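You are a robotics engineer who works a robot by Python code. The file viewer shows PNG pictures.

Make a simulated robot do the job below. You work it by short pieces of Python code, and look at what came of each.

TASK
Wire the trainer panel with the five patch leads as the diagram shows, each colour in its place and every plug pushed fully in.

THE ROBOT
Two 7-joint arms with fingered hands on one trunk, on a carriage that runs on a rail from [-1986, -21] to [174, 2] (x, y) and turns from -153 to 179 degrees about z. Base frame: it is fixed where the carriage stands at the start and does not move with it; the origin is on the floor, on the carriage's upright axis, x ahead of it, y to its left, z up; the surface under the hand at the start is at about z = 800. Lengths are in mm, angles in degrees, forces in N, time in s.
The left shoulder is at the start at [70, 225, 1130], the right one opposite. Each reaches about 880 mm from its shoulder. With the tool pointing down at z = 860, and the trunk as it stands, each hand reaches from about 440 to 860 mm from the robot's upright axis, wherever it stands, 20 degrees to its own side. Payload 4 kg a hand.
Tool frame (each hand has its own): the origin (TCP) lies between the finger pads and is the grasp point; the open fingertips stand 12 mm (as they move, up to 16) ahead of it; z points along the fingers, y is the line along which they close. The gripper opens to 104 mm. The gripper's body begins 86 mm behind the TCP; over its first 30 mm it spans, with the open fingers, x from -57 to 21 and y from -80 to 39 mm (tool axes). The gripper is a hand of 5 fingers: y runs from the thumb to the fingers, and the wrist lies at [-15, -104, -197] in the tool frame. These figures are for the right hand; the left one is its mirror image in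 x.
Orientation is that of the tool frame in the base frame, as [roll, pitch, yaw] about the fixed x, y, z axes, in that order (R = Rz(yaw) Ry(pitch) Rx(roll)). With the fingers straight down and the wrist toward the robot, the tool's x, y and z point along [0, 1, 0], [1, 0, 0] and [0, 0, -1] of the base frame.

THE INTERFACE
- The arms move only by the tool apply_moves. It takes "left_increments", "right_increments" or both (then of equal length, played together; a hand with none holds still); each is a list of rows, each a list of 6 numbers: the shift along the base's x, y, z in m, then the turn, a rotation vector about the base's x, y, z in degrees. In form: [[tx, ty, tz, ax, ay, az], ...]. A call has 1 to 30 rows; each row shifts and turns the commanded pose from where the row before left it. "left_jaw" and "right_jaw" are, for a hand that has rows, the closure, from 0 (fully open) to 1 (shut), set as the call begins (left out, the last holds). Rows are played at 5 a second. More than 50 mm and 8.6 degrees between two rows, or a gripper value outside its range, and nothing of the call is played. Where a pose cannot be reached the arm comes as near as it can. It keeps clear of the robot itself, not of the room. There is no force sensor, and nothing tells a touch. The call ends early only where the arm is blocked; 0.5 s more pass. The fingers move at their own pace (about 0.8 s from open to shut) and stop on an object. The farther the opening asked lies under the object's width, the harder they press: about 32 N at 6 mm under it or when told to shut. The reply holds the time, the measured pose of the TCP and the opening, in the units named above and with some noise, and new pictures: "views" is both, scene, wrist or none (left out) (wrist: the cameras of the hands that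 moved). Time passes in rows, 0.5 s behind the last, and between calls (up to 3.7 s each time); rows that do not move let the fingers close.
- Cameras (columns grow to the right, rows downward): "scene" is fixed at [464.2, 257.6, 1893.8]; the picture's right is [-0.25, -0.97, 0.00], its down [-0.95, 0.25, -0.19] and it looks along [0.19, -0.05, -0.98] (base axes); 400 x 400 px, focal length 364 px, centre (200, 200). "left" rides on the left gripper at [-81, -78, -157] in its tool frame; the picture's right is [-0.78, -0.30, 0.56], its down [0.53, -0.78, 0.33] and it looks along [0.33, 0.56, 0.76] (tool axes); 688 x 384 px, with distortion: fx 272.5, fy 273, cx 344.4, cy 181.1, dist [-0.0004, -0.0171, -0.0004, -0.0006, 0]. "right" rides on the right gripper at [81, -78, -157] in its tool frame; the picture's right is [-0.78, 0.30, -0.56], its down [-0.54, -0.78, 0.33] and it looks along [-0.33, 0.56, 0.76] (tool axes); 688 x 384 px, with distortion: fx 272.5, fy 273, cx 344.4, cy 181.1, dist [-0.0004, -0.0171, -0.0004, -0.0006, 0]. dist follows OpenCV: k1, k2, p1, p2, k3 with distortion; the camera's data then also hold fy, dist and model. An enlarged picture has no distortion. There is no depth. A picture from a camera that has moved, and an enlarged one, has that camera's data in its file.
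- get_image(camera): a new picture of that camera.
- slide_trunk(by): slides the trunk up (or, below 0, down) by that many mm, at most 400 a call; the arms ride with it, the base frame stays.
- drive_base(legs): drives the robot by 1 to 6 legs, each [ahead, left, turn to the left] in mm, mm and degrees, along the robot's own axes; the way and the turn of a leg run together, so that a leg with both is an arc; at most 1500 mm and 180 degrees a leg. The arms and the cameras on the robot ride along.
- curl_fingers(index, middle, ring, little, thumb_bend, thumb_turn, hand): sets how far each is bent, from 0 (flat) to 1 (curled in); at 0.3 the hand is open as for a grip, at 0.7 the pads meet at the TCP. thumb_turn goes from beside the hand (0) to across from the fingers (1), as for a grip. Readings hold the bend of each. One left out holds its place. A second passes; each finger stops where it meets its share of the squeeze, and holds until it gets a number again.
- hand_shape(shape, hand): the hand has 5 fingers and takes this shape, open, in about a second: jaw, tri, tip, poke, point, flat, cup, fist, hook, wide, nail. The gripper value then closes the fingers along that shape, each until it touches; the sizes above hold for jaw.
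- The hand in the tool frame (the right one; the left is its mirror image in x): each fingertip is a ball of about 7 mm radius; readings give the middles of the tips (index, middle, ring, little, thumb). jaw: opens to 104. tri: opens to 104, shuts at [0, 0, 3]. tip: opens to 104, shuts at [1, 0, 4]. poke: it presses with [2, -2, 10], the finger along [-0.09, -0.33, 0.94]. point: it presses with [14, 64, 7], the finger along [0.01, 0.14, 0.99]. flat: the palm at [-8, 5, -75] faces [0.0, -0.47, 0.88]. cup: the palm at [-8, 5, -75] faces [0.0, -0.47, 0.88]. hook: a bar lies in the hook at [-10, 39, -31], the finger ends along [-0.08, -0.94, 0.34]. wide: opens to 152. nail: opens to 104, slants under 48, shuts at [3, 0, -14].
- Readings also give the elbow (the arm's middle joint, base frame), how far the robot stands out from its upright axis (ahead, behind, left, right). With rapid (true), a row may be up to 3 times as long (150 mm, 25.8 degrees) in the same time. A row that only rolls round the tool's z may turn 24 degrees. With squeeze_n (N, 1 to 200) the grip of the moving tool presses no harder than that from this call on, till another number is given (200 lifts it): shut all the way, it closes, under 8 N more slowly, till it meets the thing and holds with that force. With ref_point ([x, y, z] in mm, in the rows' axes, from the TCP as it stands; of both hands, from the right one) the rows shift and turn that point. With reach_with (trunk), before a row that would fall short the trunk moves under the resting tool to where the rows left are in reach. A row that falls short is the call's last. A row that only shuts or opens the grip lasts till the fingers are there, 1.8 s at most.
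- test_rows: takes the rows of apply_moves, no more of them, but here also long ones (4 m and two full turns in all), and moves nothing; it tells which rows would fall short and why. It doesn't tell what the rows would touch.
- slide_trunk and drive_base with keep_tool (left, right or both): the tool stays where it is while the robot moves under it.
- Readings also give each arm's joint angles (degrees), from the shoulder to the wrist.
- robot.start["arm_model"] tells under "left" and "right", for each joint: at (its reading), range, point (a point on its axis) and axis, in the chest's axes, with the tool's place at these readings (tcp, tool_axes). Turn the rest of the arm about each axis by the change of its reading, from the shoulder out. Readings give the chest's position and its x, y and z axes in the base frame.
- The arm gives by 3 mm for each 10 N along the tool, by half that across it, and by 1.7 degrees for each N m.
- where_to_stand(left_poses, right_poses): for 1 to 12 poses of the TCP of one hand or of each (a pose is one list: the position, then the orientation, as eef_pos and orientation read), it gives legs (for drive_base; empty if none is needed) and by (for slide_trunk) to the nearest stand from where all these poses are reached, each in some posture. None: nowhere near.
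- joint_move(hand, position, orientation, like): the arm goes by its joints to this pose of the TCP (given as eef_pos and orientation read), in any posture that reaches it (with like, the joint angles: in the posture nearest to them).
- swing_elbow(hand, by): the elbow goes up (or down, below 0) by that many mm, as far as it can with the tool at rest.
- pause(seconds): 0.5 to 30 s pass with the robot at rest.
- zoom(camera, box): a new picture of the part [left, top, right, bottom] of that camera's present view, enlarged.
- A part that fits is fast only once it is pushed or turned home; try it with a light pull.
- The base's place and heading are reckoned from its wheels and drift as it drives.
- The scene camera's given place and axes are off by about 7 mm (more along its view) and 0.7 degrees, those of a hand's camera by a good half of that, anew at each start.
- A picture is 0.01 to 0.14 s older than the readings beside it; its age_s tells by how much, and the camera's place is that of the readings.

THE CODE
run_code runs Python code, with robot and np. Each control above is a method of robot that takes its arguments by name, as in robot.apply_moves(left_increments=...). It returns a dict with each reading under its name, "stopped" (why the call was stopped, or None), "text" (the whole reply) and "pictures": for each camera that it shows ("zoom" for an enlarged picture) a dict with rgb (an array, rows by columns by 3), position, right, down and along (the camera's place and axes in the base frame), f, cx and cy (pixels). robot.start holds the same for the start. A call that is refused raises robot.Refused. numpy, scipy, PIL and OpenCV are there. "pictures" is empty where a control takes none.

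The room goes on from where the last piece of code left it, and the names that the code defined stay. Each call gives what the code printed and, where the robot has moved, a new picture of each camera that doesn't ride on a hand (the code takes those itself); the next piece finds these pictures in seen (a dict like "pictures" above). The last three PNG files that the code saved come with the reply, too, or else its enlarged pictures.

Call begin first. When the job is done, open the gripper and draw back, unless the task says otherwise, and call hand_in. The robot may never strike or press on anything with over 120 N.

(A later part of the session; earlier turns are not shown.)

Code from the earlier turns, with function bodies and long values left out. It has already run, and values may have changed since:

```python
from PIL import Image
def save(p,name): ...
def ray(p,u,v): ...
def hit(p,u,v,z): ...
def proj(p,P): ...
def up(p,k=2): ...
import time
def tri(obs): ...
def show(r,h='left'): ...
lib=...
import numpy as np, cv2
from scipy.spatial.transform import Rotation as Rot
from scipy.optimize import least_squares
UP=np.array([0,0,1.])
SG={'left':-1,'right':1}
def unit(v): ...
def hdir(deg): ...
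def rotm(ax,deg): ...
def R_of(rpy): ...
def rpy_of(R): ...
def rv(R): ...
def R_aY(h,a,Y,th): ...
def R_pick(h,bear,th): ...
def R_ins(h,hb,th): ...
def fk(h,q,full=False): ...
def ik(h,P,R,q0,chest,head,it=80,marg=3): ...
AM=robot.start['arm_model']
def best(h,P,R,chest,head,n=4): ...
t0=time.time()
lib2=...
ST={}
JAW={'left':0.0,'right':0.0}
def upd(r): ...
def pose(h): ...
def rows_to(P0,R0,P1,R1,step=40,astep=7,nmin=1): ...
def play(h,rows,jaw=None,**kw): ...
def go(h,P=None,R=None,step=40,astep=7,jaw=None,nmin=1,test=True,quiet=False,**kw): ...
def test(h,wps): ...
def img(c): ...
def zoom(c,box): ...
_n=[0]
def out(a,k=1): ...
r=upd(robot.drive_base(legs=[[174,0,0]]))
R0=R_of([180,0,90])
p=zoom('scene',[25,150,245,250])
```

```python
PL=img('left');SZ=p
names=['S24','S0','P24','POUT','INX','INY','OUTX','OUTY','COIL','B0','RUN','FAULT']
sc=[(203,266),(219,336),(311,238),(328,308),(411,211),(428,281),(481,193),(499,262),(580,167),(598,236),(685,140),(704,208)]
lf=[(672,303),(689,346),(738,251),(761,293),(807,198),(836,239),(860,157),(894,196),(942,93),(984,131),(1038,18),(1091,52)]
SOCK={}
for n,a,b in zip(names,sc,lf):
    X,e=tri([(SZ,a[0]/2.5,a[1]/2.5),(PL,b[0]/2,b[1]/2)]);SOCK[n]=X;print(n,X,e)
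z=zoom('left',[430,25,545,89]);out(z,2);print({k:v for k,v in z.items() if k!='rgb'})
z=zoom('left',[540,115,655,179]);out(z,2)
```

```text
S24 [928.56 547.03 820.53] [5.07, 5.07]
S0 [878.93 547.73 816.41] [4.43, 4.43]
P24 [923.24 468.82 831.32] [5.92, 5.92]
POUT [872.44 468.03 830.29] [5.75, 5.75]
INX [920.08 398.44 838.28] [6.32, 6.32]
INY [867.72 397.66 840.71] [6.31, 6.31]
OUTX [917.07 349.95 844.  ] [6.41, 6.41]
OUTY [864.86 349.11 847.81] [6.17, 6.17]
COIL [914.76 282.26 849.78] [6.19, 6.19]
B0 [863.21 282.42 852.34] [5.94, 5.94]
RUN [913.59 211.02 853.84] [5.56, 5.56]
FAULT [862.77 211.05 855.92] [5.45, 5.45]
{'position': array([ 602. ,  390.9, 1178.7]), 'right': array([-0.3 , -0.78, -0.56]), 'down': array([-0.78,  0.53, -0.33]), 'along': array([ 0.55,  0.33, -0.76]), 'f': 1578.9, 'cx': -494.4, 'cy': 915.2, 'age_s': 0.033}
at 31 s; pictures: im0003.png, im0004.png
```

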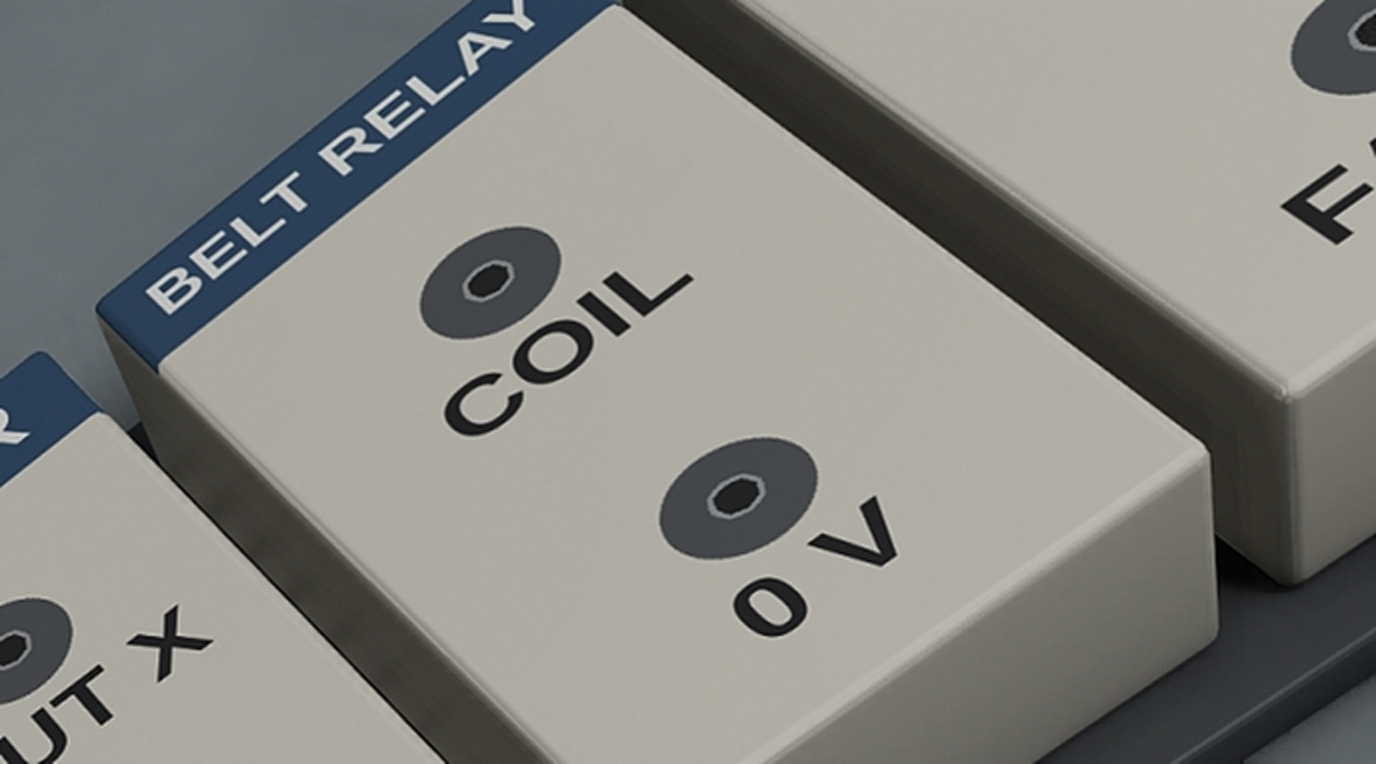

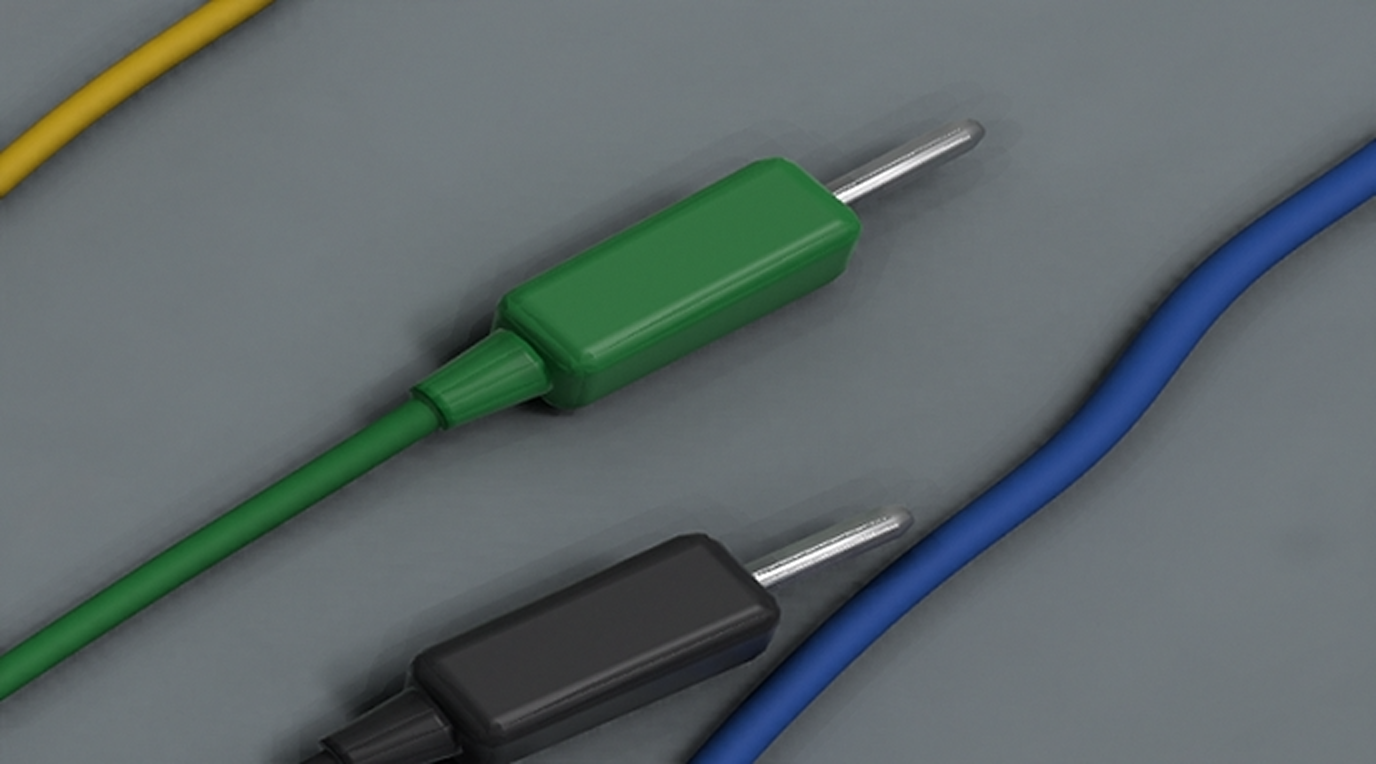

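```python
lib3=r'''
def projN(p,P):
    q=np.atleast_2d(P)-np.array(p['position']);x=q@np.array(p['right']);y=q@np.array(p['down']);z=q@np.array(p['along'])
    x=x/z;y=y/z
    if p.get('dist') is not None:
        k1,k2,p1,p2,k3=p['dist']; r2=x*x+y*y; s=1+k1*r2+k2*r2*r2
        x,y=x*s+2*p1*x*y+p2*(r2+2*x*x), y*s+p1*(r2+2*y*y)+2*p2*x*y
    return np.c_[p['f']*x+p['cx'],p.get('fy',p['f'])*y+p['cy']]
PO=0.5
def warp(p,C,ex,ey,hw,hh,res):
    xs=np.arange(-hw,hw+1e-6,res);ys=np.arange(-hh,hh+1e-6,res);X,Y=np.meshgrid(xs,ys)
    P=np.array(C)+X.reshape(-1,1)*np.array(ex)+Y.reshape(-1,1)*np.array(ey)
    uv=(projN(p,P)-PO).astype(np.float32)
    return cv2.remap(p['rgb'],uv[:,0].reshape(X.shape),uv[:,1].reshape(X.shape),cv2.INTER_CUBIC)
EX=np.array([0,-1.,0]);EY=np.array([-1.,0,0])
def find_ring(p,C,srch=12,rad=9.0):
    res=0.2;hw=srch+14
    w=warp(p,C,EX,EY,hw,hw,res);g=w.astype(np.float32).mean(2)
    n=int(12/res);yy,xx=np.mgrid[-n:n+1,-n:n+1];T=(np.hypot(xx,yy)*res>rad).astype(np.float32)
    m=cv2.matchTemplate(g,T,cv2.TM_CCOEFF_NORMED);_,sc,_,loc=cv2.minMaxLoc(m)
    c=np.array(loc,float)+n
    if sc<0.6: return None
    gs=cv2.GaussianBlur(g,(0,0),1.0)
    an=np.linspace(0,2*np.pi,90,endpoint=False);rr=np.arange(rad-2,rad+2,0.05)/res
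    for it in range(2):
        mx=(c[0]+np.cos(an)[:,None]*rr).astype(np.float32);my=(c[1]+np.sin(an)[:,None]*rr).astype(np.float32)
        pr=cv2.remap(gs,mx,my,cv2.INTER_LINEAR);d=cv2.GaussianBlur(np.gradient(pr,axis=1),(0,0),sigmaX=3,sigmaY=0.01);k=d.argmax(1);st=d.max(1)
        ok=(st>0.6*np.median(st))&(pr[:,0]>25)
        pts=np.c_[c[0]+np.cos(an)*rr[k],c[1]+np.sin(an)*rr[k]][ok];a=an[ok]
        if len(pts)<55: return None
        f=lambda x:np.hypot(pts[:,0]-x[0],pts[:,1]-x[1])-x[2]-x[3]*np.cos(2*a)-x[4]*np.sin(2*a)
        s=least_squares(f,[c[0],c[1],rad/res,0,0],loss='soft_l1',f_scale=0.5);c=s.x[:2]
    e=np.abs(s.fun)*res
    if np.percentile(e,85)>0.3: return None
    X=np.array(C)+(c[0]*res-hw)*EX+(c[1]*res-hw)*EY
    return X,s.x[2]*res,sc,e.mean()
SIZE={'left':(688,384),'right':(688,384),'scene':(400,400)}
def zoom_at(c,p,P,k=6):
    W,H=SIZE[c];u,v=projN(p,P)[0];w=W/k/2;h=H/k/2
    u=np.clip(u,w,W-w);v=np.clip(v,h,H-h)
    return zoom(c,[u-w,v-h,u+w,v+h])
def inside(p,P,m=0):
    H,W=p['rgb'].shape[:2];uv=projN(p,P);z=(np.atleast_2d(P)-p['position'])@p['along']
    return bool(((uv[:,0]>m)&(uv[:,0]<W-m)&(uv[:,1]>m)&(uv[:,1]<H-m)&(z>0)).all())
def camR(p): return np.c_[p['right'],p['down'],p['along']]
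'''
open('lib3.py','w').write(lib3);exec(lib3)
OBS=[]
def survey(c,vid,k=4,srch=12,fix=lambda p,c:p):
    p=img(c);got=[]
    for i in range(0,12,2):
        ns=names[i:i+2];C=(SOCK[ns[0]]+SOCK[ns[1]])/2
        if not inside(p,C,5): continue
        z=zoom_at(c,fix(p,c),C,k)
        for n in ns:
            zf=fix(z,c)
            if not inside(zf,SOCK[n],15): continue
            f=find_ring(zf,SOCK[n],srch)
            if f is None: continue
            u,v=projN(zf,f[0])[0]
            OBS.append(dict(c=c,vid=vid,n=n,xy=np.array([(u-z['cx'])/z['f'],(v-z['cy'])/z['f']]),pos=np.array(z['position']),R=camR(z),rad=f[1],tcp=pose(c) if c!='scene' else None));got.append((n,round(f[1],2)))
    print(c,vid,got);return p
for n in names: SOCK[n][2]=838
survey('left',0);survey('scene',0,5)
print(test('left',[((760,470,980),rotm(UP,-30)@R0)]))
go('left',[760,470,980],rotm(UP,-30)@R0);p=survey('left',1);out(p)
go('left',[760,560,980],rotm(UP,20)@rotm([0,1,0],-15)@R0);p=survey('left',2);out(p)
```

```text
left 0 [('P24', np.float64(8.1)), ('POUT', np.float64(8.1)), ('INX', np.float64(8.12)), ('INY', np.float64(8.12)), ('OUTX', np.float64(8.15)), ('OUTY', np.float64(8.15)), ('COIL', np.float64(8.17)), ('B0', np.float64(8.17)), ('RUN', np.float64(8.21)), ('FAULT', np.float64(8.2))]
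scene 0 [('S24', np.float64(8.15)), ('S0', np.float64(8.14)), ('P24', np.float64(8.15)), ('POUT', np.float64(8.1)), ('INX', np.float64(8.11)), ('INY', np.float64(8.12)), ('OUTX', np.float64(8.12)), ('OUTY', np.float64(8.11)), ('COIL', np.float64(8.1)), ('B0', np.float64(8.09)), ('RUN', np.float64(8.11)), ('FAULT', np.float64(8.09))]
every row is in reach
left fingertips at the last pose, as now bent (base frame): [[806.0, 442.0, 976.0], [760.0, 479.0, 1026.0], [765.0, 494.0, 1034.0], [771.0, 505.0, 1041.0], [708.0, 499.0, 977.0]]
left at [759.4 470.  979.3] err [-0.6  0.  -0.7] ang 0.63 q [-50. 111.  42.  79. 126. -51. -35.] w 94.6
left 1 [('P24', np.float64(8.11)), ('POUT', np.float64(8.11)), ('INX', np.float64(8.12)), ('INY', np.float64(8.12)), ('OUTX', np.float64(8.14)), ('OUTY', np.float64(8.14)), ('COIL', np.float64(8.16)), ('B0', np.float64(8.16)), ('RUN', np.float64(8.19)), ('FAULT', np.float64(8.19))]
left at [760.5 559.6 982.1] err [ 0.5 -0.4  2.1] ang 0.37 q [-32. 101.  26.  96.  62. -41.  49.] w 94.6
left 2 [('S24', np.float64(8.15)), ('S0', np.float64(8.15)), ('P24', np.float64(8.19)), ('POUT', np.float64(8.18)), ('INX', np.float64(8.21)), ('INY', np.float64(8.2)), ('OUTX', np.float64(8.23)), ('OUTY', np.float64(8.22))]
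at 39 s; pictures: scene, im0005.png, im0006.png
```

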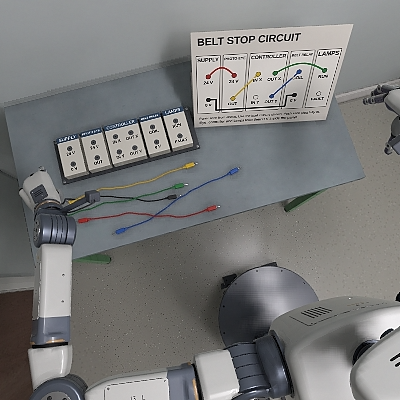

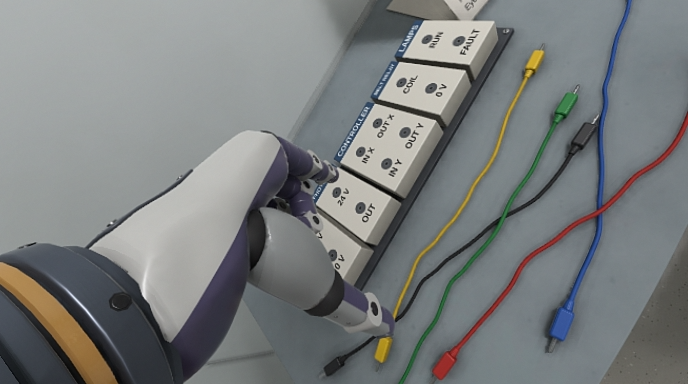

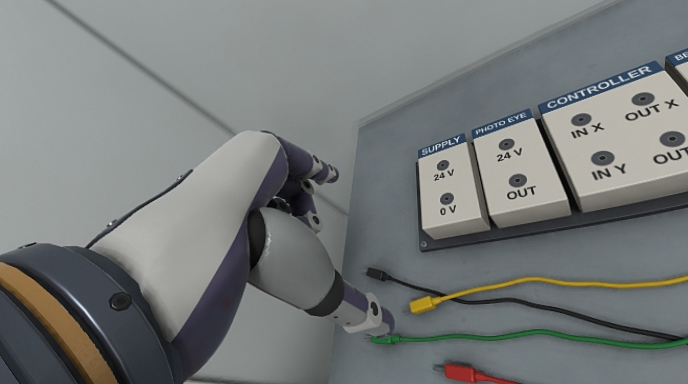

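```python
np.set_printoptions(legacy='1.25') if np.__version__>='2' else None
r=upd(robot.swing_elbow(hand='left',by=-150));print(ST['left_elbow'],ST['left_joint angles'])
views=[((860,500,950),R_ins('left',60,65)),((900,480,930),R_ins('left',45,45)),((900,400,900),R_ins('left',45,45)),((880,300,930),R_ins('left',60,55))]
print(test('left',views))
for i,(P,R) in enumerate(views):
    go('left',P,R);p=survey('left',3+i)
    if i>0: out(p)
```

```text
[297.9, 560.6, 1146.1] [-56.0, 96.5, 55.8, 95.7, 60.3, -47.0, 44.6]
every row is in reach
left fingertips at the last pose, as now bent (base frame): [[927.0, 275.0, 926.0], [865.0, 285.0, 973.0], [867.0, 294.0, 988.0], [869.0, 299.0, 1001.0], [828.0, 330.0, 927.0]]
left at [859.4 499.8 948.2] err [-0.6 -0.2 -1.8] ang 0.44 q [-59. 124.  40.  73. 107. -30. -28.] w 94.6
left 3 [('P24', 8.1), ('POUT', 8.1), ('INX', 8.14), ('INY', 8.14), ('OUTX', 8.17), ('OUTY', 8.17)]
left at [900.  479.8 930.3] err [ 0.  -0.2  0.3] ang 0.22 q [-60. 130.  28.  76.  84.  -7. -18.] w 94.6
left 4 [('S24', 8.13), ('P24', 8.19), ('POUT', 8.21), ('INX', 8.26), ('INY', 8.27), ('OUTX', 8.3)]
left at [901.  401.2 900.8] err [1.  1.2 0.8] ang 0.13 q [-66. 133.  37.  83.  41. -17.  24.] w 94.6
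left 5 [('P24', 8.15), ('POUT', 8.17), ('INX', 8.22), ('INY', 8.23), ('OUTX', 8.26), ('OUTY', 8.27), ('COIL', 8.32), ('B0', 8.34)]
left at [878.9 298.6 930.2] err [-1.1 -1.4  0.2] ang 0.6 q [-62. 144.  41.  90.  57. -38.  36.] w 94.6
left 6 [('POUT', 8.03), ('INX', 8.09), ('INY', 8.1), ('OUTX', 8.13), ('OUTY', 8.14), ('COIL', 8.16), ('B0', 8.16), ('RUN', 8.2), ('FAULT', 8.21)]
at 51 s; pictures: scene, im0007.png, im0008.png, im0009.png
```

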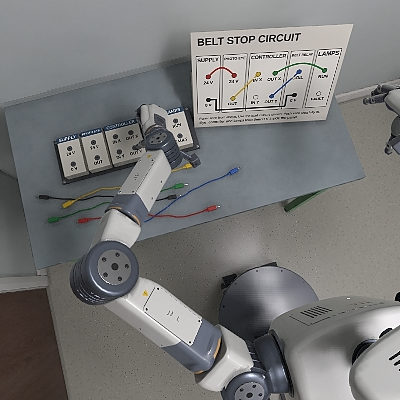

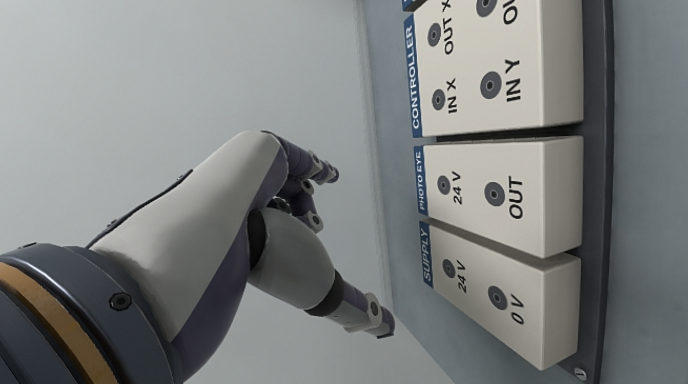

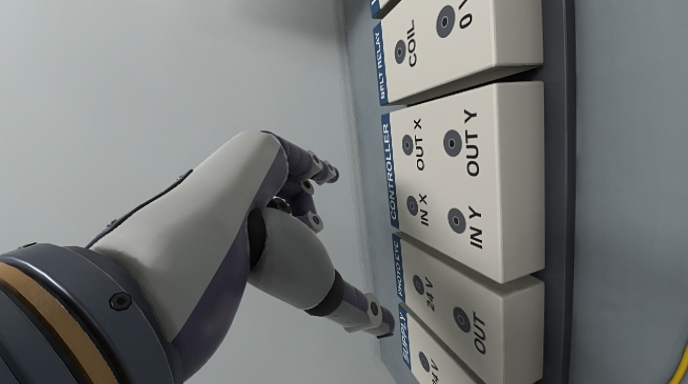

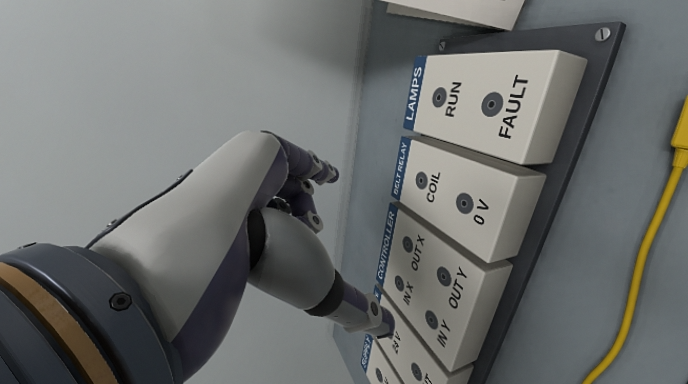

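```python
go('left',[760,420,1060],R_ins('left',70,70))
chest=np.array(ST['chest position'])
Pt=np.array([720,420,1040.])
q,e,el=ik('left',Pt,R0,[40,40,0,90,50,-60,0],chest,0.1);print(q,e,el)
r=upd(robot.joint_move(hand='left',position=list(Pt),orientation=[180,0,90],like=[float(x) for x in q]));print(r['stopped'],ST['left_joint angles'],ST['left_elbow'],ST['left_eef_pos'])
survey('left',7)
views=[((850,420,960),R_pick('left',-90,35)),((850,300,950),R_pick('left',-110,40))]
print(test('left',views))
for i,(P,R) in enumerate(views):
    go('left',P,R);p=survey('left',8+i);out(p)
```

```text
left at [ 760.2  419.  1057.6] err [ 0.2 -1.  -2.4] ang 0.51 q [-33. 116.  38. 100.  88. -52.   7.] w 94.6
[ 65.56  72.96 -40.59 103.63  72.87 -83.23  24.34] 2.1173299865735e-05 [ 352.34  548.25 1093.4 ]
None [63.0, 71.9, -37.2, 103.5, 71.8, -84.5, 24.2] [352.9, 547.4, 1091.1] [719.6, 420.9, 1039.2]
left 7 [('P24', 8.08), ('POUT', 8.08), ('INX', 8.11), ('INY', 8.11), ('OUTX', 8.13), ('OUTY', 8.12), ('COIL', 8.15), ('B0', 8.14), ('RUN', 8.17), ('FAULT', 8.17)]
every row is in reach
left fingertips at the last pose, as now bent (base frame): [[900.0, 278.0, 948.0], [859.0, 335.0, 981.0], [863.0, 353.0, 977.0], [866.0, 366.0, 974.0], [795.0, 318.0, 949.0]]
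left at [849.7 419.7 960.6] err [-0.3 -0.3  0.6] ang 0.34 q [ 60.  53. -34.  59.  92. -70.   4.] w 94.6
left 8 [('INX', 8.12), ('INY', 8.13), ('OUTX', 8.14), ('OUTY', 8.15), ('COIL', 8.17), ('B0', 8.17), ('RUN', 8.18), ('FAULT', 8.19)]
left at [850.5 301.5 948.2] err [ 0.5  1.5 -1.8] ang 0.18 q [ 63.  41. -36.  54.  98. -78.  -7.] w 94.6
left 9 [('INY', 8.11), ('B0', 8.15), ('RUN', 8.16), ('FAULT', 8.17)]
at 63 s; pictures: scene, im0010.png, im0011.png
```

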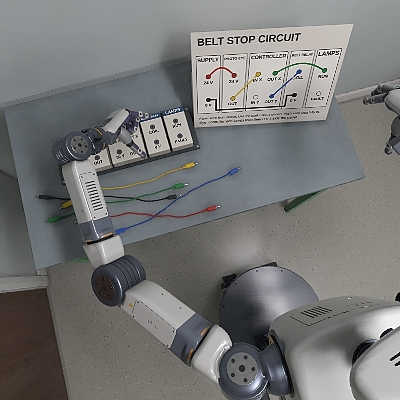

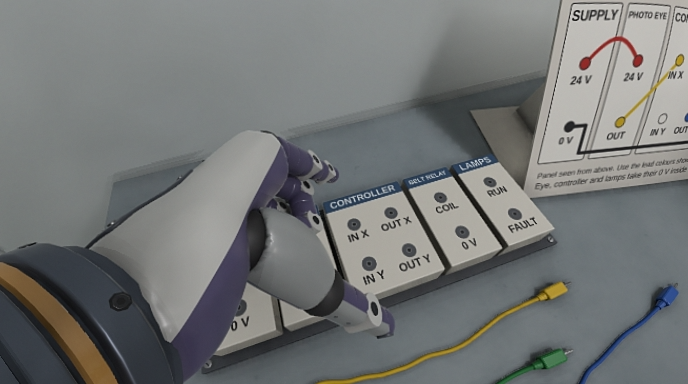

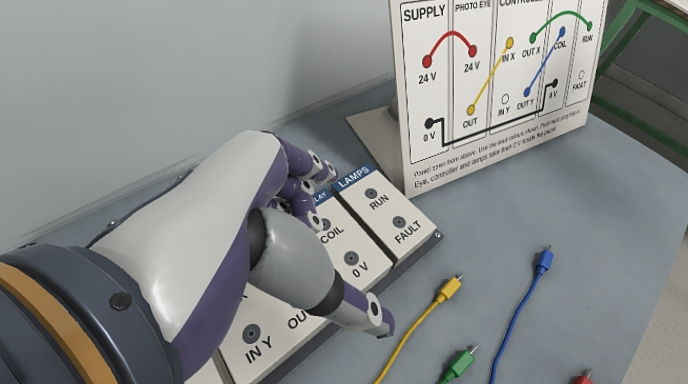

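```python
CAL={c:np.zeros(7) for c in('left','right','scene')}
def fix(p,c):
    x=CAL[c];R=camR(p);q=dict(p);q['position']=np.array(p['position'])+R@x[:3];R2=R@Rot.from_rotvec(np.radians(x[3:6])).as_matrix()
    q['right'],q['down'],q['along']=R2.T
    q['f']=p['f']*(1+x[6]/100)
    if 'fy' in p:q['fy']=p['fy']*(1+x[6]/100)
    return q
def ba(usef=False,cams=('left',),verbose=True):
    ob=[o for o in OBS if o['c'] in cams]
    def unpack(x):
        cal={c:x[7*i:7*i+7] for i,c in enumerate(cams)};return cal,x[7*len(cams):].reshape(12,3)
    def f(x,pri=True):
        cal,X=unpack(x);res=[];Rm={c:Rot.from_rotvec(np.radians(cal[c][3:6])).as_matrix() for c in cams}
        for o in ob:
            k=cal[o['c']];q=Rm[o['c']].T@(o['R'].T@(X[names.index(o['n'])]-o['pos'])-k[:3])
            res+=list((q[:2]/q[2]*(1+k[6]/100)-o['xy'])*q[2])
        if pri:
            for c in cams: res+=list(cal[c][:3]*0.04)+list(cal[c][3:6]*0.3)+[cal[c][6]*(0.1 if usef else 100)]
        return np.array(res)
    x0=np.r_[np.concatenate([CAL[c] for c in cams]),np.array([SOCK[n] for n in names]).ravel()]
    s=least_squares(f,x0,loss='soft_l1',f_scale=0.5);cal,X=unpack(s.x);e=f(s.x,False).reshape(-1,2)
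    if verbose:
        print(cal,'rms',np.sqrt((e**2).mean()))
        for key in sorted({(o['c'],o['vid']) for o in ob}):
            m=np.array([(o['c'],o['vid'])==key for o in ob]);print(key,e[m].mean(0),e[m].std(0))
    return cal,X
cal,X=ba();print(X)
cal2,X2=ba(True);print(X2)
```

```text
{'left': array([-0.34, -2.69, -0.47, -0.3 , -0.23,  0.58, -0.  ])} rms 0.5745085757245221
('left', 0) [-0.06 -0.05] [0.18 0.11]
('left', 1) [ 0.74 -0.77] [0.41 0.56]
('left', 2) [ 0.52 -0.08] [0.41 0.14]
('left', 3) [-0.45  1.  ] [0.09 0.13]
('left', 4) [ 0.11 -0.43] [0.15 0.28]
('left', 5) [-0.11  0.74] [0.12 0.58]
('left', 6) [ 0.31 -0.43] [0.42 0.25]
('left', 7) [-0.57  0.73] [0.22 0.15]
('left', 8) [ 0.07 -0.08] [0.05 0.07]
('left', 9) [-0.49  0.01] [0.22 0.06]
[[910.66 535.73 841.7 ]
 [862.38 535.9  839.48]
 [911.32 461.46 841.71]
 [861.55 460.95 841.5 ]
 [911.91 393.84 842.05]
 [861.98 393.19 841.97]
 [912.48 345.84 842.02]
 [862.54 345.13 841.87]
 [913.16 277.66 841.63]
 [863.04 276.99 841.74]
 [913.95 204.72 841.62]
 [863.94 204.11 841.7 ]]
{'left': array([-0.03, -2.98,  0.5 , -0.34, -0.29,  0.6 , -0.41])} rms 0.5715233632813344
('left', 0) [-0.09 -0.01] [0.21 0.08]
('left', 1) [ 0.73 -0.75] [0.39 0.52]
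('left', 2) [ 0.61 -0.08] [0.42 0.15]
('left', 3) [-0.46  1.  ] [0.12 0.14]
('left', 4) [ 0.12 -0.41] [0.15 0.23]
('left', 5) [-0.13  0.76] [0.11 0.53]
('left', 6) [ 0.3  -0.44] [0.39 0.23]
('left', 7) [-0.59  0.71] [0.23 0.19]
('left', 8) [ 0.05 -0.11] [0.06 0.07]
('left', 9) [-0.43 -0.  ] [0.21 0.06]
[[910.66 535.65 841.63]
 [868.16 538.82 830.47]
 [911.52 461.51 841.5 ]
 [861.53 460.9  841.51]
 [911.94 393.8  841.97]
 [861.98 393.17 841.98]
 [912.52 345.8  841.92]
 [862.58 345.07 841.8 ]
 [913.13 277.53 841.57]
 [862.98 276.91 841.75]
 [913.84 204.66 841.67]
 [863.83 204.11 841.8 ]]
at 63 s; pictures: none, as the robot has not moved
```

```python
CAL['left']=cal['left'].copy();CAL['left'][6]=0
def panel(c,yaw):
    d={}
    for i,n in enumerate(names):
        d[n]=np.array(c)+rotm(UP,yaw)@np.array([25 if i%2==0 else -25,[165,92,24,-24,-92,-165][i//2],0])
    return d
s=least_squares(lambda x:np.array([panel(x[:3],x[3])[n]-X[i] for i,n in enumerate(names) if i>1]).ravel(),[887,369,842,0]);print(s.x,s.fun.reshape(-1,3))
PAN=s.x.copy();SOCK=panel(PAN[:3],PAN[3])
go('left',[770,330,950],R_pick('left',-90,40),jaw=0.85)
Rr=rotm(UP,45)@rotm([0,1,0],-45)@R0
upd(robot.hand_shape(shape='fist',hand='right'))
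print(test('right',[((640,-100,1050),rotm(UP,25)@rotm([0,1,0],-25)@R0),((640,60,900),Rr)]))
go('right',[640,-100,1050],rotm(UP,25)@rotm([0,1,0],-25)@R0)
go('right',[640,60,900],Rr)
p=img('right');out(p);print(p['position'])
z=zoom_at('right',p,pose('left')[0]+[0,20,20],4);out(z,2)
```

```text
[887.26 369.39 841.78   0.57] [[ 0.02  0.17  0.07]
 [-0.22  0.18  0.28]
 [ 0.11 -0.21 -0.27]
 [ 0.04 -0.05 -0.19]
 [ 0.02 -0.2  -0.24]
 [-0.04  0.01 -0.09]
 [ 0.02 -0.02  0.15]
 [ 0.14  0.15  0.04]
 [-0.04 -0.07  0.16]
 [-0.03  0.03  0.08]]
left at [770.1 328.1 951.4] err [ 0.1 -1.9  1.4] ang 0.1 q [ 41.  64. -29.  92.  94. -58.  25.] w 31.8
every row is in reach
right fingertips at the last pose, as now bent (base frame): [[604.0, 32.0, 936.0], [616.0, 22.0, 932.0], [622.0, 7.0, 935.0], [628.0, -3.0, 937.0], [625.0, 75.0, 930.0]]
right at [ 639.9 -100.1 1050.3] err [-0.1 -0.1  0.3] ang 0.22 q [  86.   58.  -72.  143. -134.   70. -114.] w 0.1
right at [640.   59.5 899.1] err [ 0.  -0.5 -0.9] ang 0.57 q [  10.   18.  -38.  128. -164.   41. -173.] w 0.1
[465.6  -2.7 955.9]
at 72 s; pictures: scene, im0012.png, im0013.png
```

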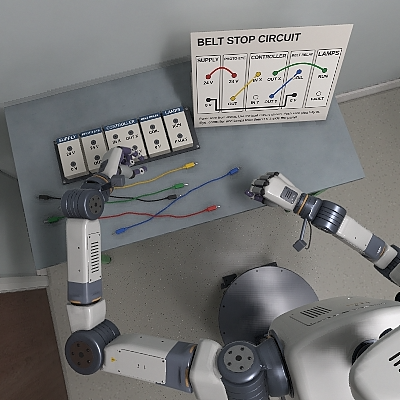

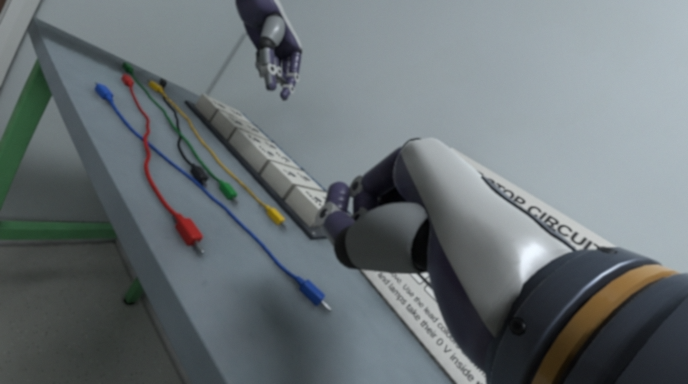

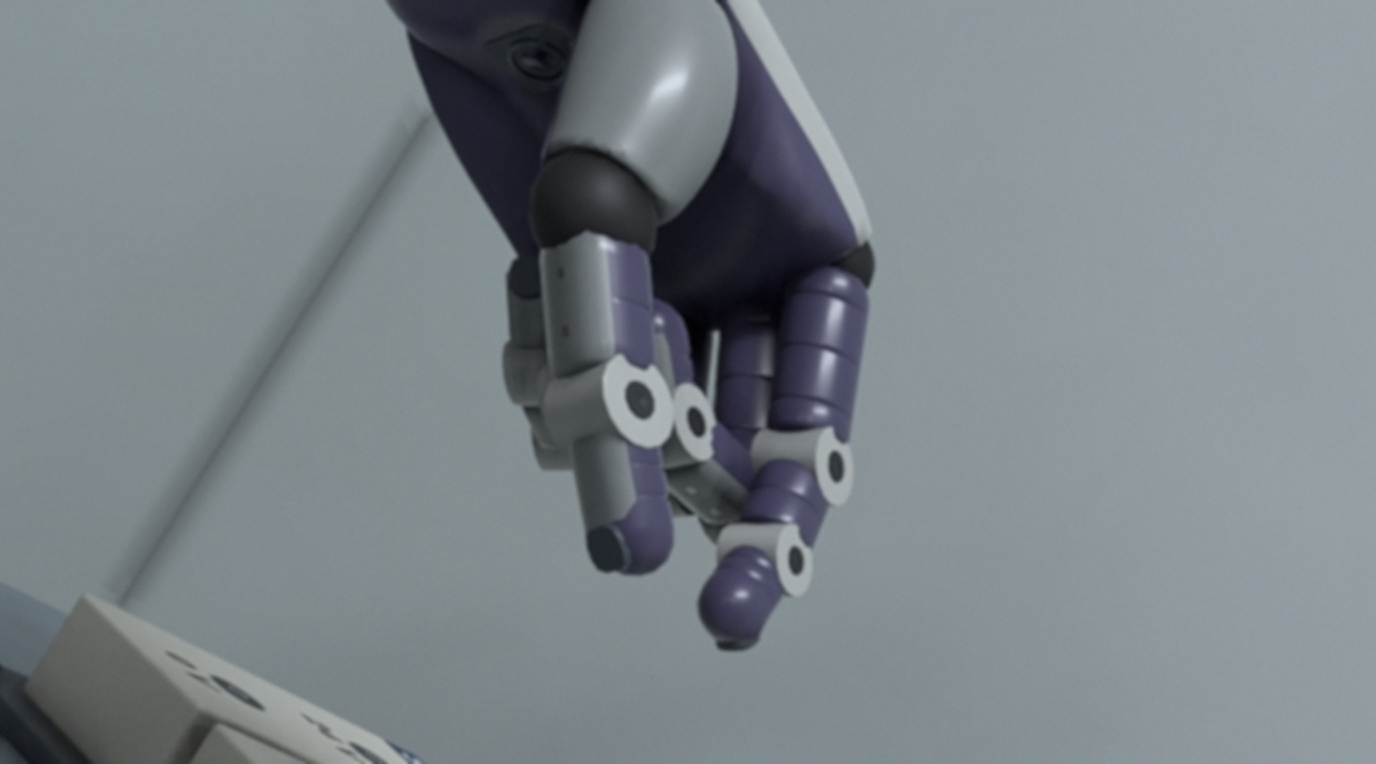

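```python
def upright(p,C,hw=60,hh=40,res=0.15,grid=10):
    d=np.array(C)-p['position'];d=unit(d);ex=unit(np.cross(d,UP));ey=np.cross(d,ex)
    w=warp(p,C,ex,ey,hw,hh,res).copy()
    if grid:
        for k in range(-int(hh//grid),int(hh//grid)+1):
            y=int(round((hh+k*grid)/res));cv2.line(w,(0,y),(w.shape[1],y),(255,255,0) if k==0 else (200,200,120),1);cv2.putText(w,str(-k*grid),(2,y-2),0,0.4,(255,255,0))
    return w,ex,ey
ims=[]
for th in (35,45):
    go('left',[770,330,953],R_pick('left',-90,th),jaw=0.8)
    upd(robot.pause(seconds=0.7))
    P,R=pose('left');print(ST['left_fingertips'],[ (R@np.array(f)).round(1) for f in ST['left_fingertips']])
    p=img('right');z=zoom_at('right',p,P+[0,20,15],4)
    ims.append(upright(z,P,70,40,0.13)[0])
out(np.vstack(ims))
```

```text
left at [769.8 329.7 954.2] err [-0.2 -0.3  1.2] ang 0.46 q [ 44.  65. -32.  94.  89. -59.  27.] w 19.3
[[-0.6, 16.9, 3.1], [9.3, -4.1, -47.4], [24.5, -6.3, -54.4], [36.3, -8.3, -62.3], [0.2, -19.2, 2.8]] [array([16.9, -2.2, -2.1]), array([-4.5, 34.8, 33.5]), array([-6.8, 51.2, 30.5]), array([-8.8, 65.4, 30.2]), array([-19.2,  -1.6,  -2.5])]
left at [768.5 330.5 951.5] err [-1.5  0.5 -1.5] ang 0.28 q [ 39.  64. -28.  90. 100. -56.  21.] w 19.3
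[[-0.6, 16.9, 3.1], [9.3, -4.1, -47.4], [24.5, -6.3, -54.4], [36.3, -8.3, -62.3], [0.2, -19.2, 2.8]] [array([16.9, -2.7, -1.8]), array([-3.9, 40.1, 26.9]), array([-6. , 55.8, 21.2]), array([-7.9, 69.8, 18.4]), array([-19.2,  -1.7,  -2.1])]
at 76 s; pictures: scene, im0014.png
```

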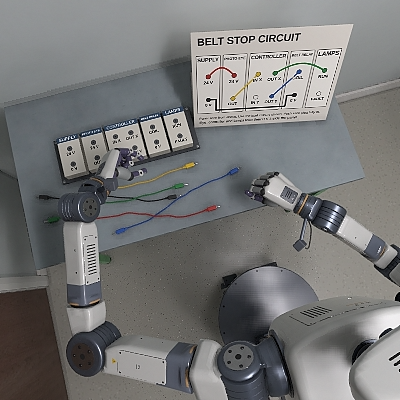

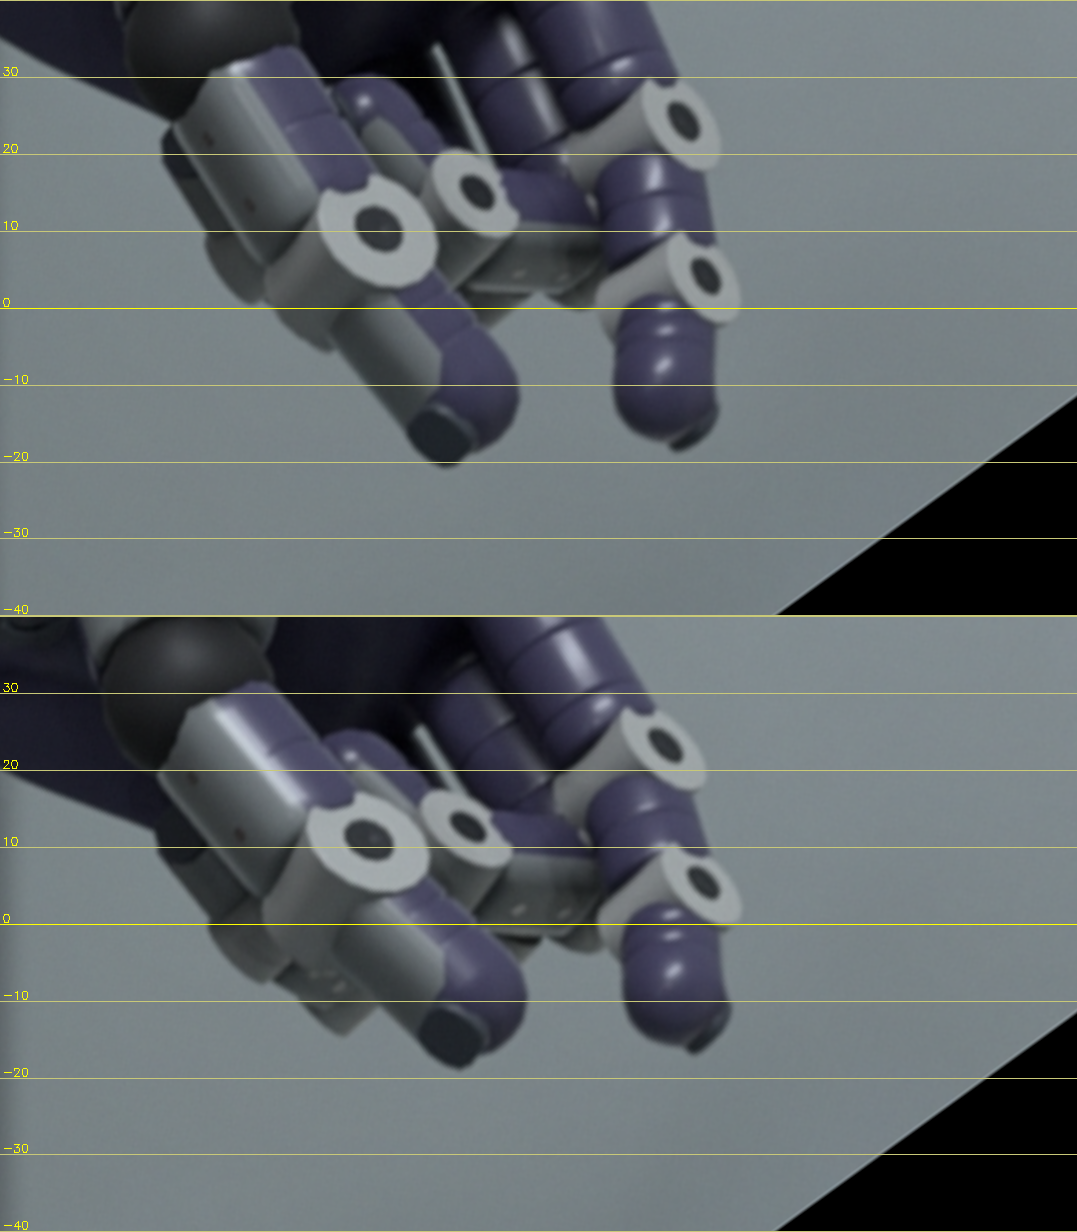

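```python
go('left',[740,380,960],R_pick('left',-90,43),jaw=0.7)
go('right',[620,-60,1000],rotm(UP,35)@rotm([0,1,0],-35)@R0)
Pt=np.array([640,-80,1020.]);Rt=rotm(UP,40)@rotm([0,1,0],-40)@R0
for q0 in ([10,30,-38,120,10,-40,0],[30,50,-50,120,10,-40,0],[0,20,-10,120,10,-40,0]):
    q,e,el=ik('right',Pt,Rt,q0,chest,0.1);print(q,e,el)
print(ST['right_elbow'])
```

```text
left at [741.2 379.1 960.4] err [ 1.2 -0.9  0.4] ang 0.31 q [ 32.  71. -23.  90. 108. -57.  15.] w 29.3
right at [627.7 -29.1 976.7] err [  7.7  30.9 -23.3] ang 3.32 q [  22.   29.  -32.  144. -159.   67. -156.] w 0.1
[ 29.72  48.19 -27.18 141.    38.13 -54.09  30.13] 21.53256123986535 [ 376.95 -470.3   932.05]
[ 35.38  54.15 -34.51 141.    35.38 -49.72  37.55] 22.02480189197357 [ 379.84 -491.93  965.71]
[ 27.3   44.69 -23.81 141.    39.31 -56.65  26.26] 21.2459701980851 [ 375.47 -456.34  914.55]
[376.0, -375.6, 852.4]
at 78 s; pictures: scene
```

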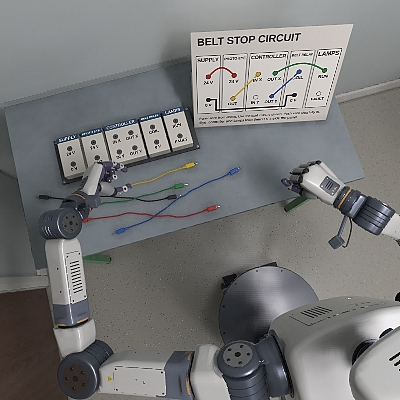

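```python
Pt=np.array([680,0,1020.]);Rt=rotm(UP,40)@rotm([0,1,0],-35)@R0
q,e,el=ik('right',Pt,Rt,[27,40,-24,130,39,-56,26],chest,0.1);print(q,e,el)
def jpath(h,q1,n=10):
    q0=np.array(ST[h+'_joint angles']);c=np.array(ST['chest position'])
    for t in np.linspace(0,1,n+1):
        P,R,pts,_=fk(h,q0+(q1-q0)*t,True);print((P+c).round(),'cam',(P+c+R@[81*SG[h],-78,-157]).round(),'wrist',(pts[5]+c).round())
jpath('right',q)
```

```text
[ 51.17  35.43 -48.26 132.31  31.15 -63.57  38.74] 4.116194787599892e-06 [ 476.56 -407.75  957.22]
[627. -30. 976.] cam [ 453.  -60. 1054.] wrist [ 475. -164. 1070.]
[ 571.   36. 1018.] cam [ 441.  -69. 1114.] wrist [ 481. -161. 1074.]
[ 517.   64. 1083.] cam [ 457. -100. 1164.] wrist [ 488. -158. 1079.]
[ 489.   57. 1156.] cam [ 503. -133. 1189.] wrist [ 494. -155. 1084.]
[ 499.   29. 1221.] cam [ 561. -149. 1178.] wrist [ 501. -152. 1089.]
[ 545.   -2. 1258.] cam [ 605. -141. 1138.] wrist [ 507. -149. 1094.]
[ 610.  -22. 1259.] cam [ 616. -115. 1089.] wrist [ 513. -147. 1100.]
[ 669.  -27. 1222.] cam [ 593.  -84. 1055.] wrist [ 519. -145. 1105.]
[ 706.  -19. 1160.] cam [ 553.  -60. 1049.] wrist [ 526. -143. 1111.]
[ 709.   -8. 1088.] cam [ 520.  -45. 1071.] wrist [ 532. -141. 1117.]
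[ 680.   -1. 1022.] cam [ 510.  -38. 1106.] wrist [ 538. -140. 1123.]
at 78 s; pictures: none, as the robot has not moved
```

```python
r=upd(robot.joint_move(hand='right',position=[float(x) for x in Pt],orientation=[float(x) for x in rpy_of(Rt)],like=[float(x) for x in q]));print(r['stopped'],ST['right_joint angles'],ST['right_eef_pos'])
RPARK=(np.array([700,-100,1080.]),rotm(UP,25)@rotm([0,1,0],-20)@R0)
go('right',*RPARK)
def lz(P,k=6,c='left'):
    p=fix(img(c),c);return fix(zoom_at(c,p,P,k),c)
red=np.array([632,165,806.])
go('left',[660,250,900],R_pick('left',-90,35));zA=lz(red);out(zA,2)
go('left',[660,190,900],R_pick('left',-90,0));zB=lz(red);out(zB,2)
```

```text
None [74.9, 45.5, -74.9, 132.2, 27.4, -52.7, 61.1] [679.9, -0.5, 1019.5]
right at [ 699.5  -97.2 1082.9] err [-0.5  2.8  2.9] ang 0.57 q [ 92.  52. -72. 127.  58. -69.  55.] w 0.1
left at [661.  249.3 900. ] err [ 1.  -0.7  0. ] ang 0.2 q [ 22.  77. -30. 122.  75. -41.  50.] w 29.3
left at [659.9 191.  899.6] err [-0.1  1.  -0.4] ang 0.65 q [ 48.  49. -48. 130.  40. -96.  60.] w 29.3
at 88 s; pictures: scene, im0015.png, im0016.png
```

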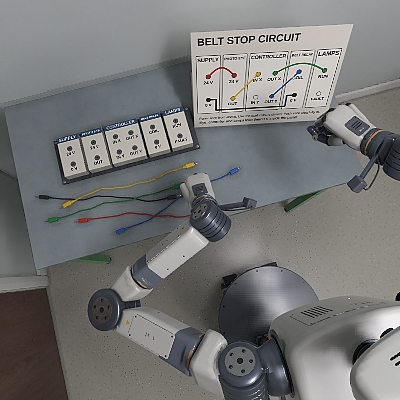

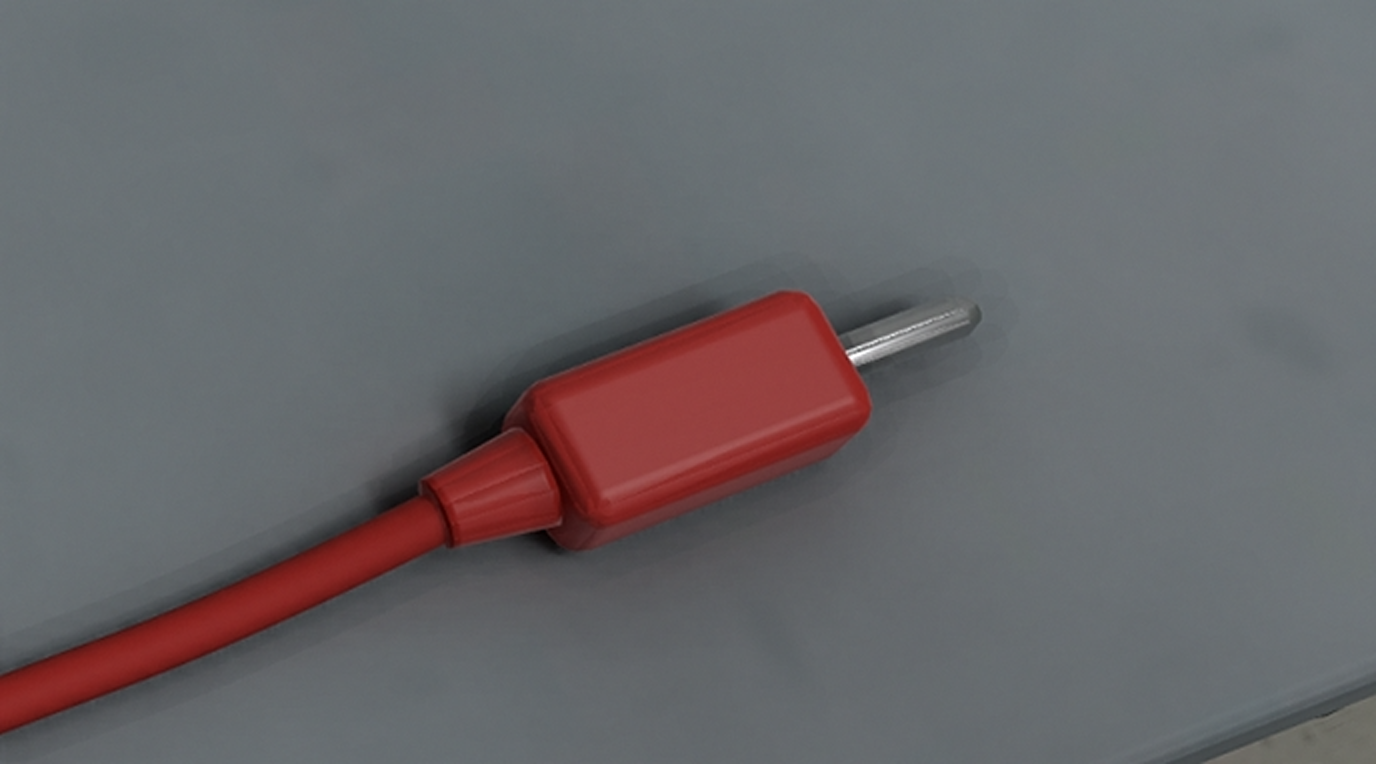

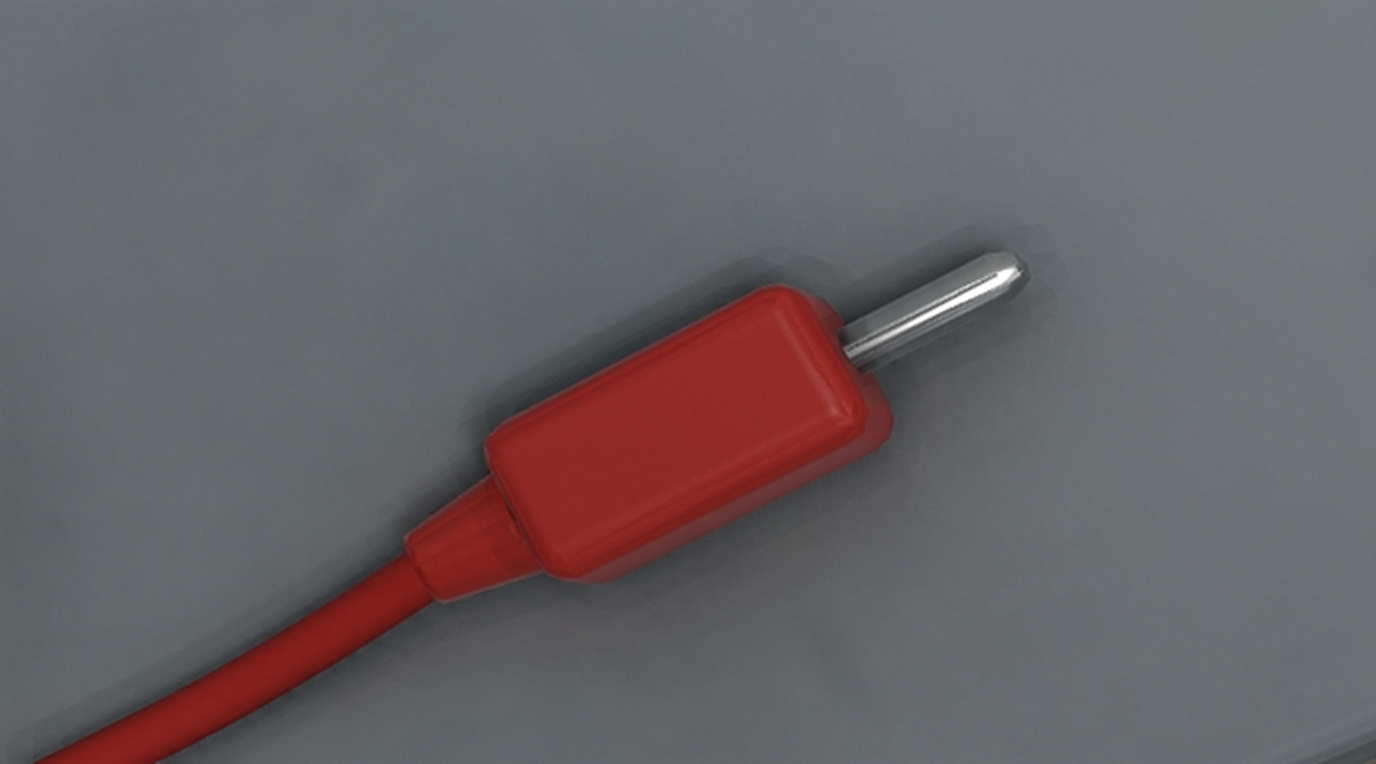

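```python
tip,e=tri([(zA,982/2,313/2),(zB,1028/2,266/2)]);print(tip,e)
tail,e=tri([(zA,436/2,516/2),(zB,422/2,572/2)]);print(tail,e, np.linalg.norm(tip-tail))
# rounded box silhouette fit
def color_mask(rgb,col):
    hsv=cv2.cvtColor(rgb,cv2.COLOR_RGB2HSV).astype(int);H,S,V=hsv[...,0],hsv[...,1],hsv[...,2]
    if col=='red': m=((H<10)|(H>170))&(S>80)
    if col=='yellow': m=(H>15)&(H<35)&(S>90)
    if col=='green': m=(H>50)&(H<85)&(S>90)
    if col=='blue': m=(H>103)&(H<120)&(S>120)
    if col=='black': m=(V<75)&(S<60)
    return m.astype(np.uint8)
from scipy.spatial import ConvexHull
_sp=np.array([[np.cos(a)*np.cos(b),np.sin(a)*np.cos(b),np.sin(b)] for a in np.linspace(0,2*np.pi,24,endpoint=False) for b in np.linspace(-1.57,1.57,13)])
def rbox(L,W,H,r):
    return np.sign(_sp+1e-9)*(np.array([L,W,H])/2-r)+r*_sp
def hull_sd(poly,pts):
    h=ConvexHull(poly);return (pts@h.equations[:,:2].T+h.equations[:,2]).max(1)
cont=[]
for z in (zA,zB):
    m=color_mask(z['rgb'],'red');c=max(cv2.findContours(m,cv2.RETR_EXTERNAL,cv2.CHAIN_APPROX_NONE)[0],key=len)[:,0]+0.5
    cont.append(c)
a=unit(tip-tail);C0=tail+a*22
sel=[]
for z,c in zip((zA,zB),cont):
    u=projN(z,[C0,C0+a]);d=unit(u[1]-u[0]);k=np.linalg.norm(u[1]-u[0]);t=(c-u[0])@d/k;n=np.abs((c-u[0])@[-d[1],d[0]])/k
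    sel.append(c[(t>-9)|((t>-14)&(n>5.5))])
def f(x):
    R=rotm(UP,x[3]);pts=rbox(*x[4:8])@R.T+x[:3]
    return np.concatenate([hull_sd(projN(z,pts),c)+0.5 for z,c in zip((zA,zB),sel)])
s=least_squares(f,np.r_[C0,-90,26,14,12,2],loss='soft_l1');print(s.x,np.abs(s.fun).mean())
R=rotm(UP,s.x[3]);print(R.T@(tip-s.x[:3]),R.T@(tail-s.x[:3]))
```

```text
[629.07 139.25 806.8 ] [0.15, 0.15]
[627.89 189.44 806.98] [0.34, 0.34] 50.20231737048429
[628.68 167.31 805.7  -88.3   27.1   11.34  15.13   2.02] 1.9053867635522337
[28.06 -0.45  1.1 ] [-22.14  -0.14   1.28]
at 88 s; pictures: none, as the robot has not moved
```

```python
_an=np.linspace(0,2*np.pi,16,endpoint=False);_ci=np.c_[0*_an,np.cos(_an),np.sin(_an)]
def plug_parts(D):
    L,W,H,r,Lc,r1,r2=D
    return [rbox(L,W,H,r),np.vstack([_ci*r1+[-L/2,0,0],_ci*r2+[-L/2-Lc,0,0]])]
sel=[]
for z,c in zip((zA,zB),cont):
    u=projN(z,[C0,C0+a]);d=unit(u[1]-u[0]);k=np.linalg.norm(u[1]-u[0]);t=(c-u[0])@d/k
    sel.append(c[t>-19.5])
def f(x):
    R=rotm(UP,x[3]);ps=[q@R.T+x[:3] for q in plug_parts(x[4:])]
    return np.concatenate([np.minimum(*[hull_sd(projN(z,q),c) for q in ps])+0.5 for z,c in zip((zA,zB),sel)])
s=least_squares(f,np.r_[C0,-88,26,13,13,2,9,4.5,3],loss='soft_l1');print(s.x,np.abs(s.fun).mean())
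R=rotm(UP,s.x[3]);print(R.T@(tip-s.x[:3]),R.T@(tail-s.x[:3]))
ims=[]
for z,c in zip((zA,zB),sel):
    im=z['rgb'].copy()
    for q in plug_parts(s.x[4:]):
        uv=projN(z,q@R.T+s.x[:3])-0.5;cv2.polylines(im,[np.round(uv[ConvexHull(uv).vertices]*16).astype(np.int32)],True,(0,255,0),1,cv2.LINE_AA,4)
    for x,y in c: im[int(y),int(x)]=(255,255,0)
    ims.append(im[100:330,180:540])
out(np.hstack(ims),2)
```

```text
[628.65 166.88 805.98 -88.14  26.52  11.63  13.8    2.11   7.61   3.99   2.94] 1.9628021287496056
[27.63 -0.48  0.82] [-22.57  -0.03   1.  ]
at 88 s; pictures: im0017.png
```

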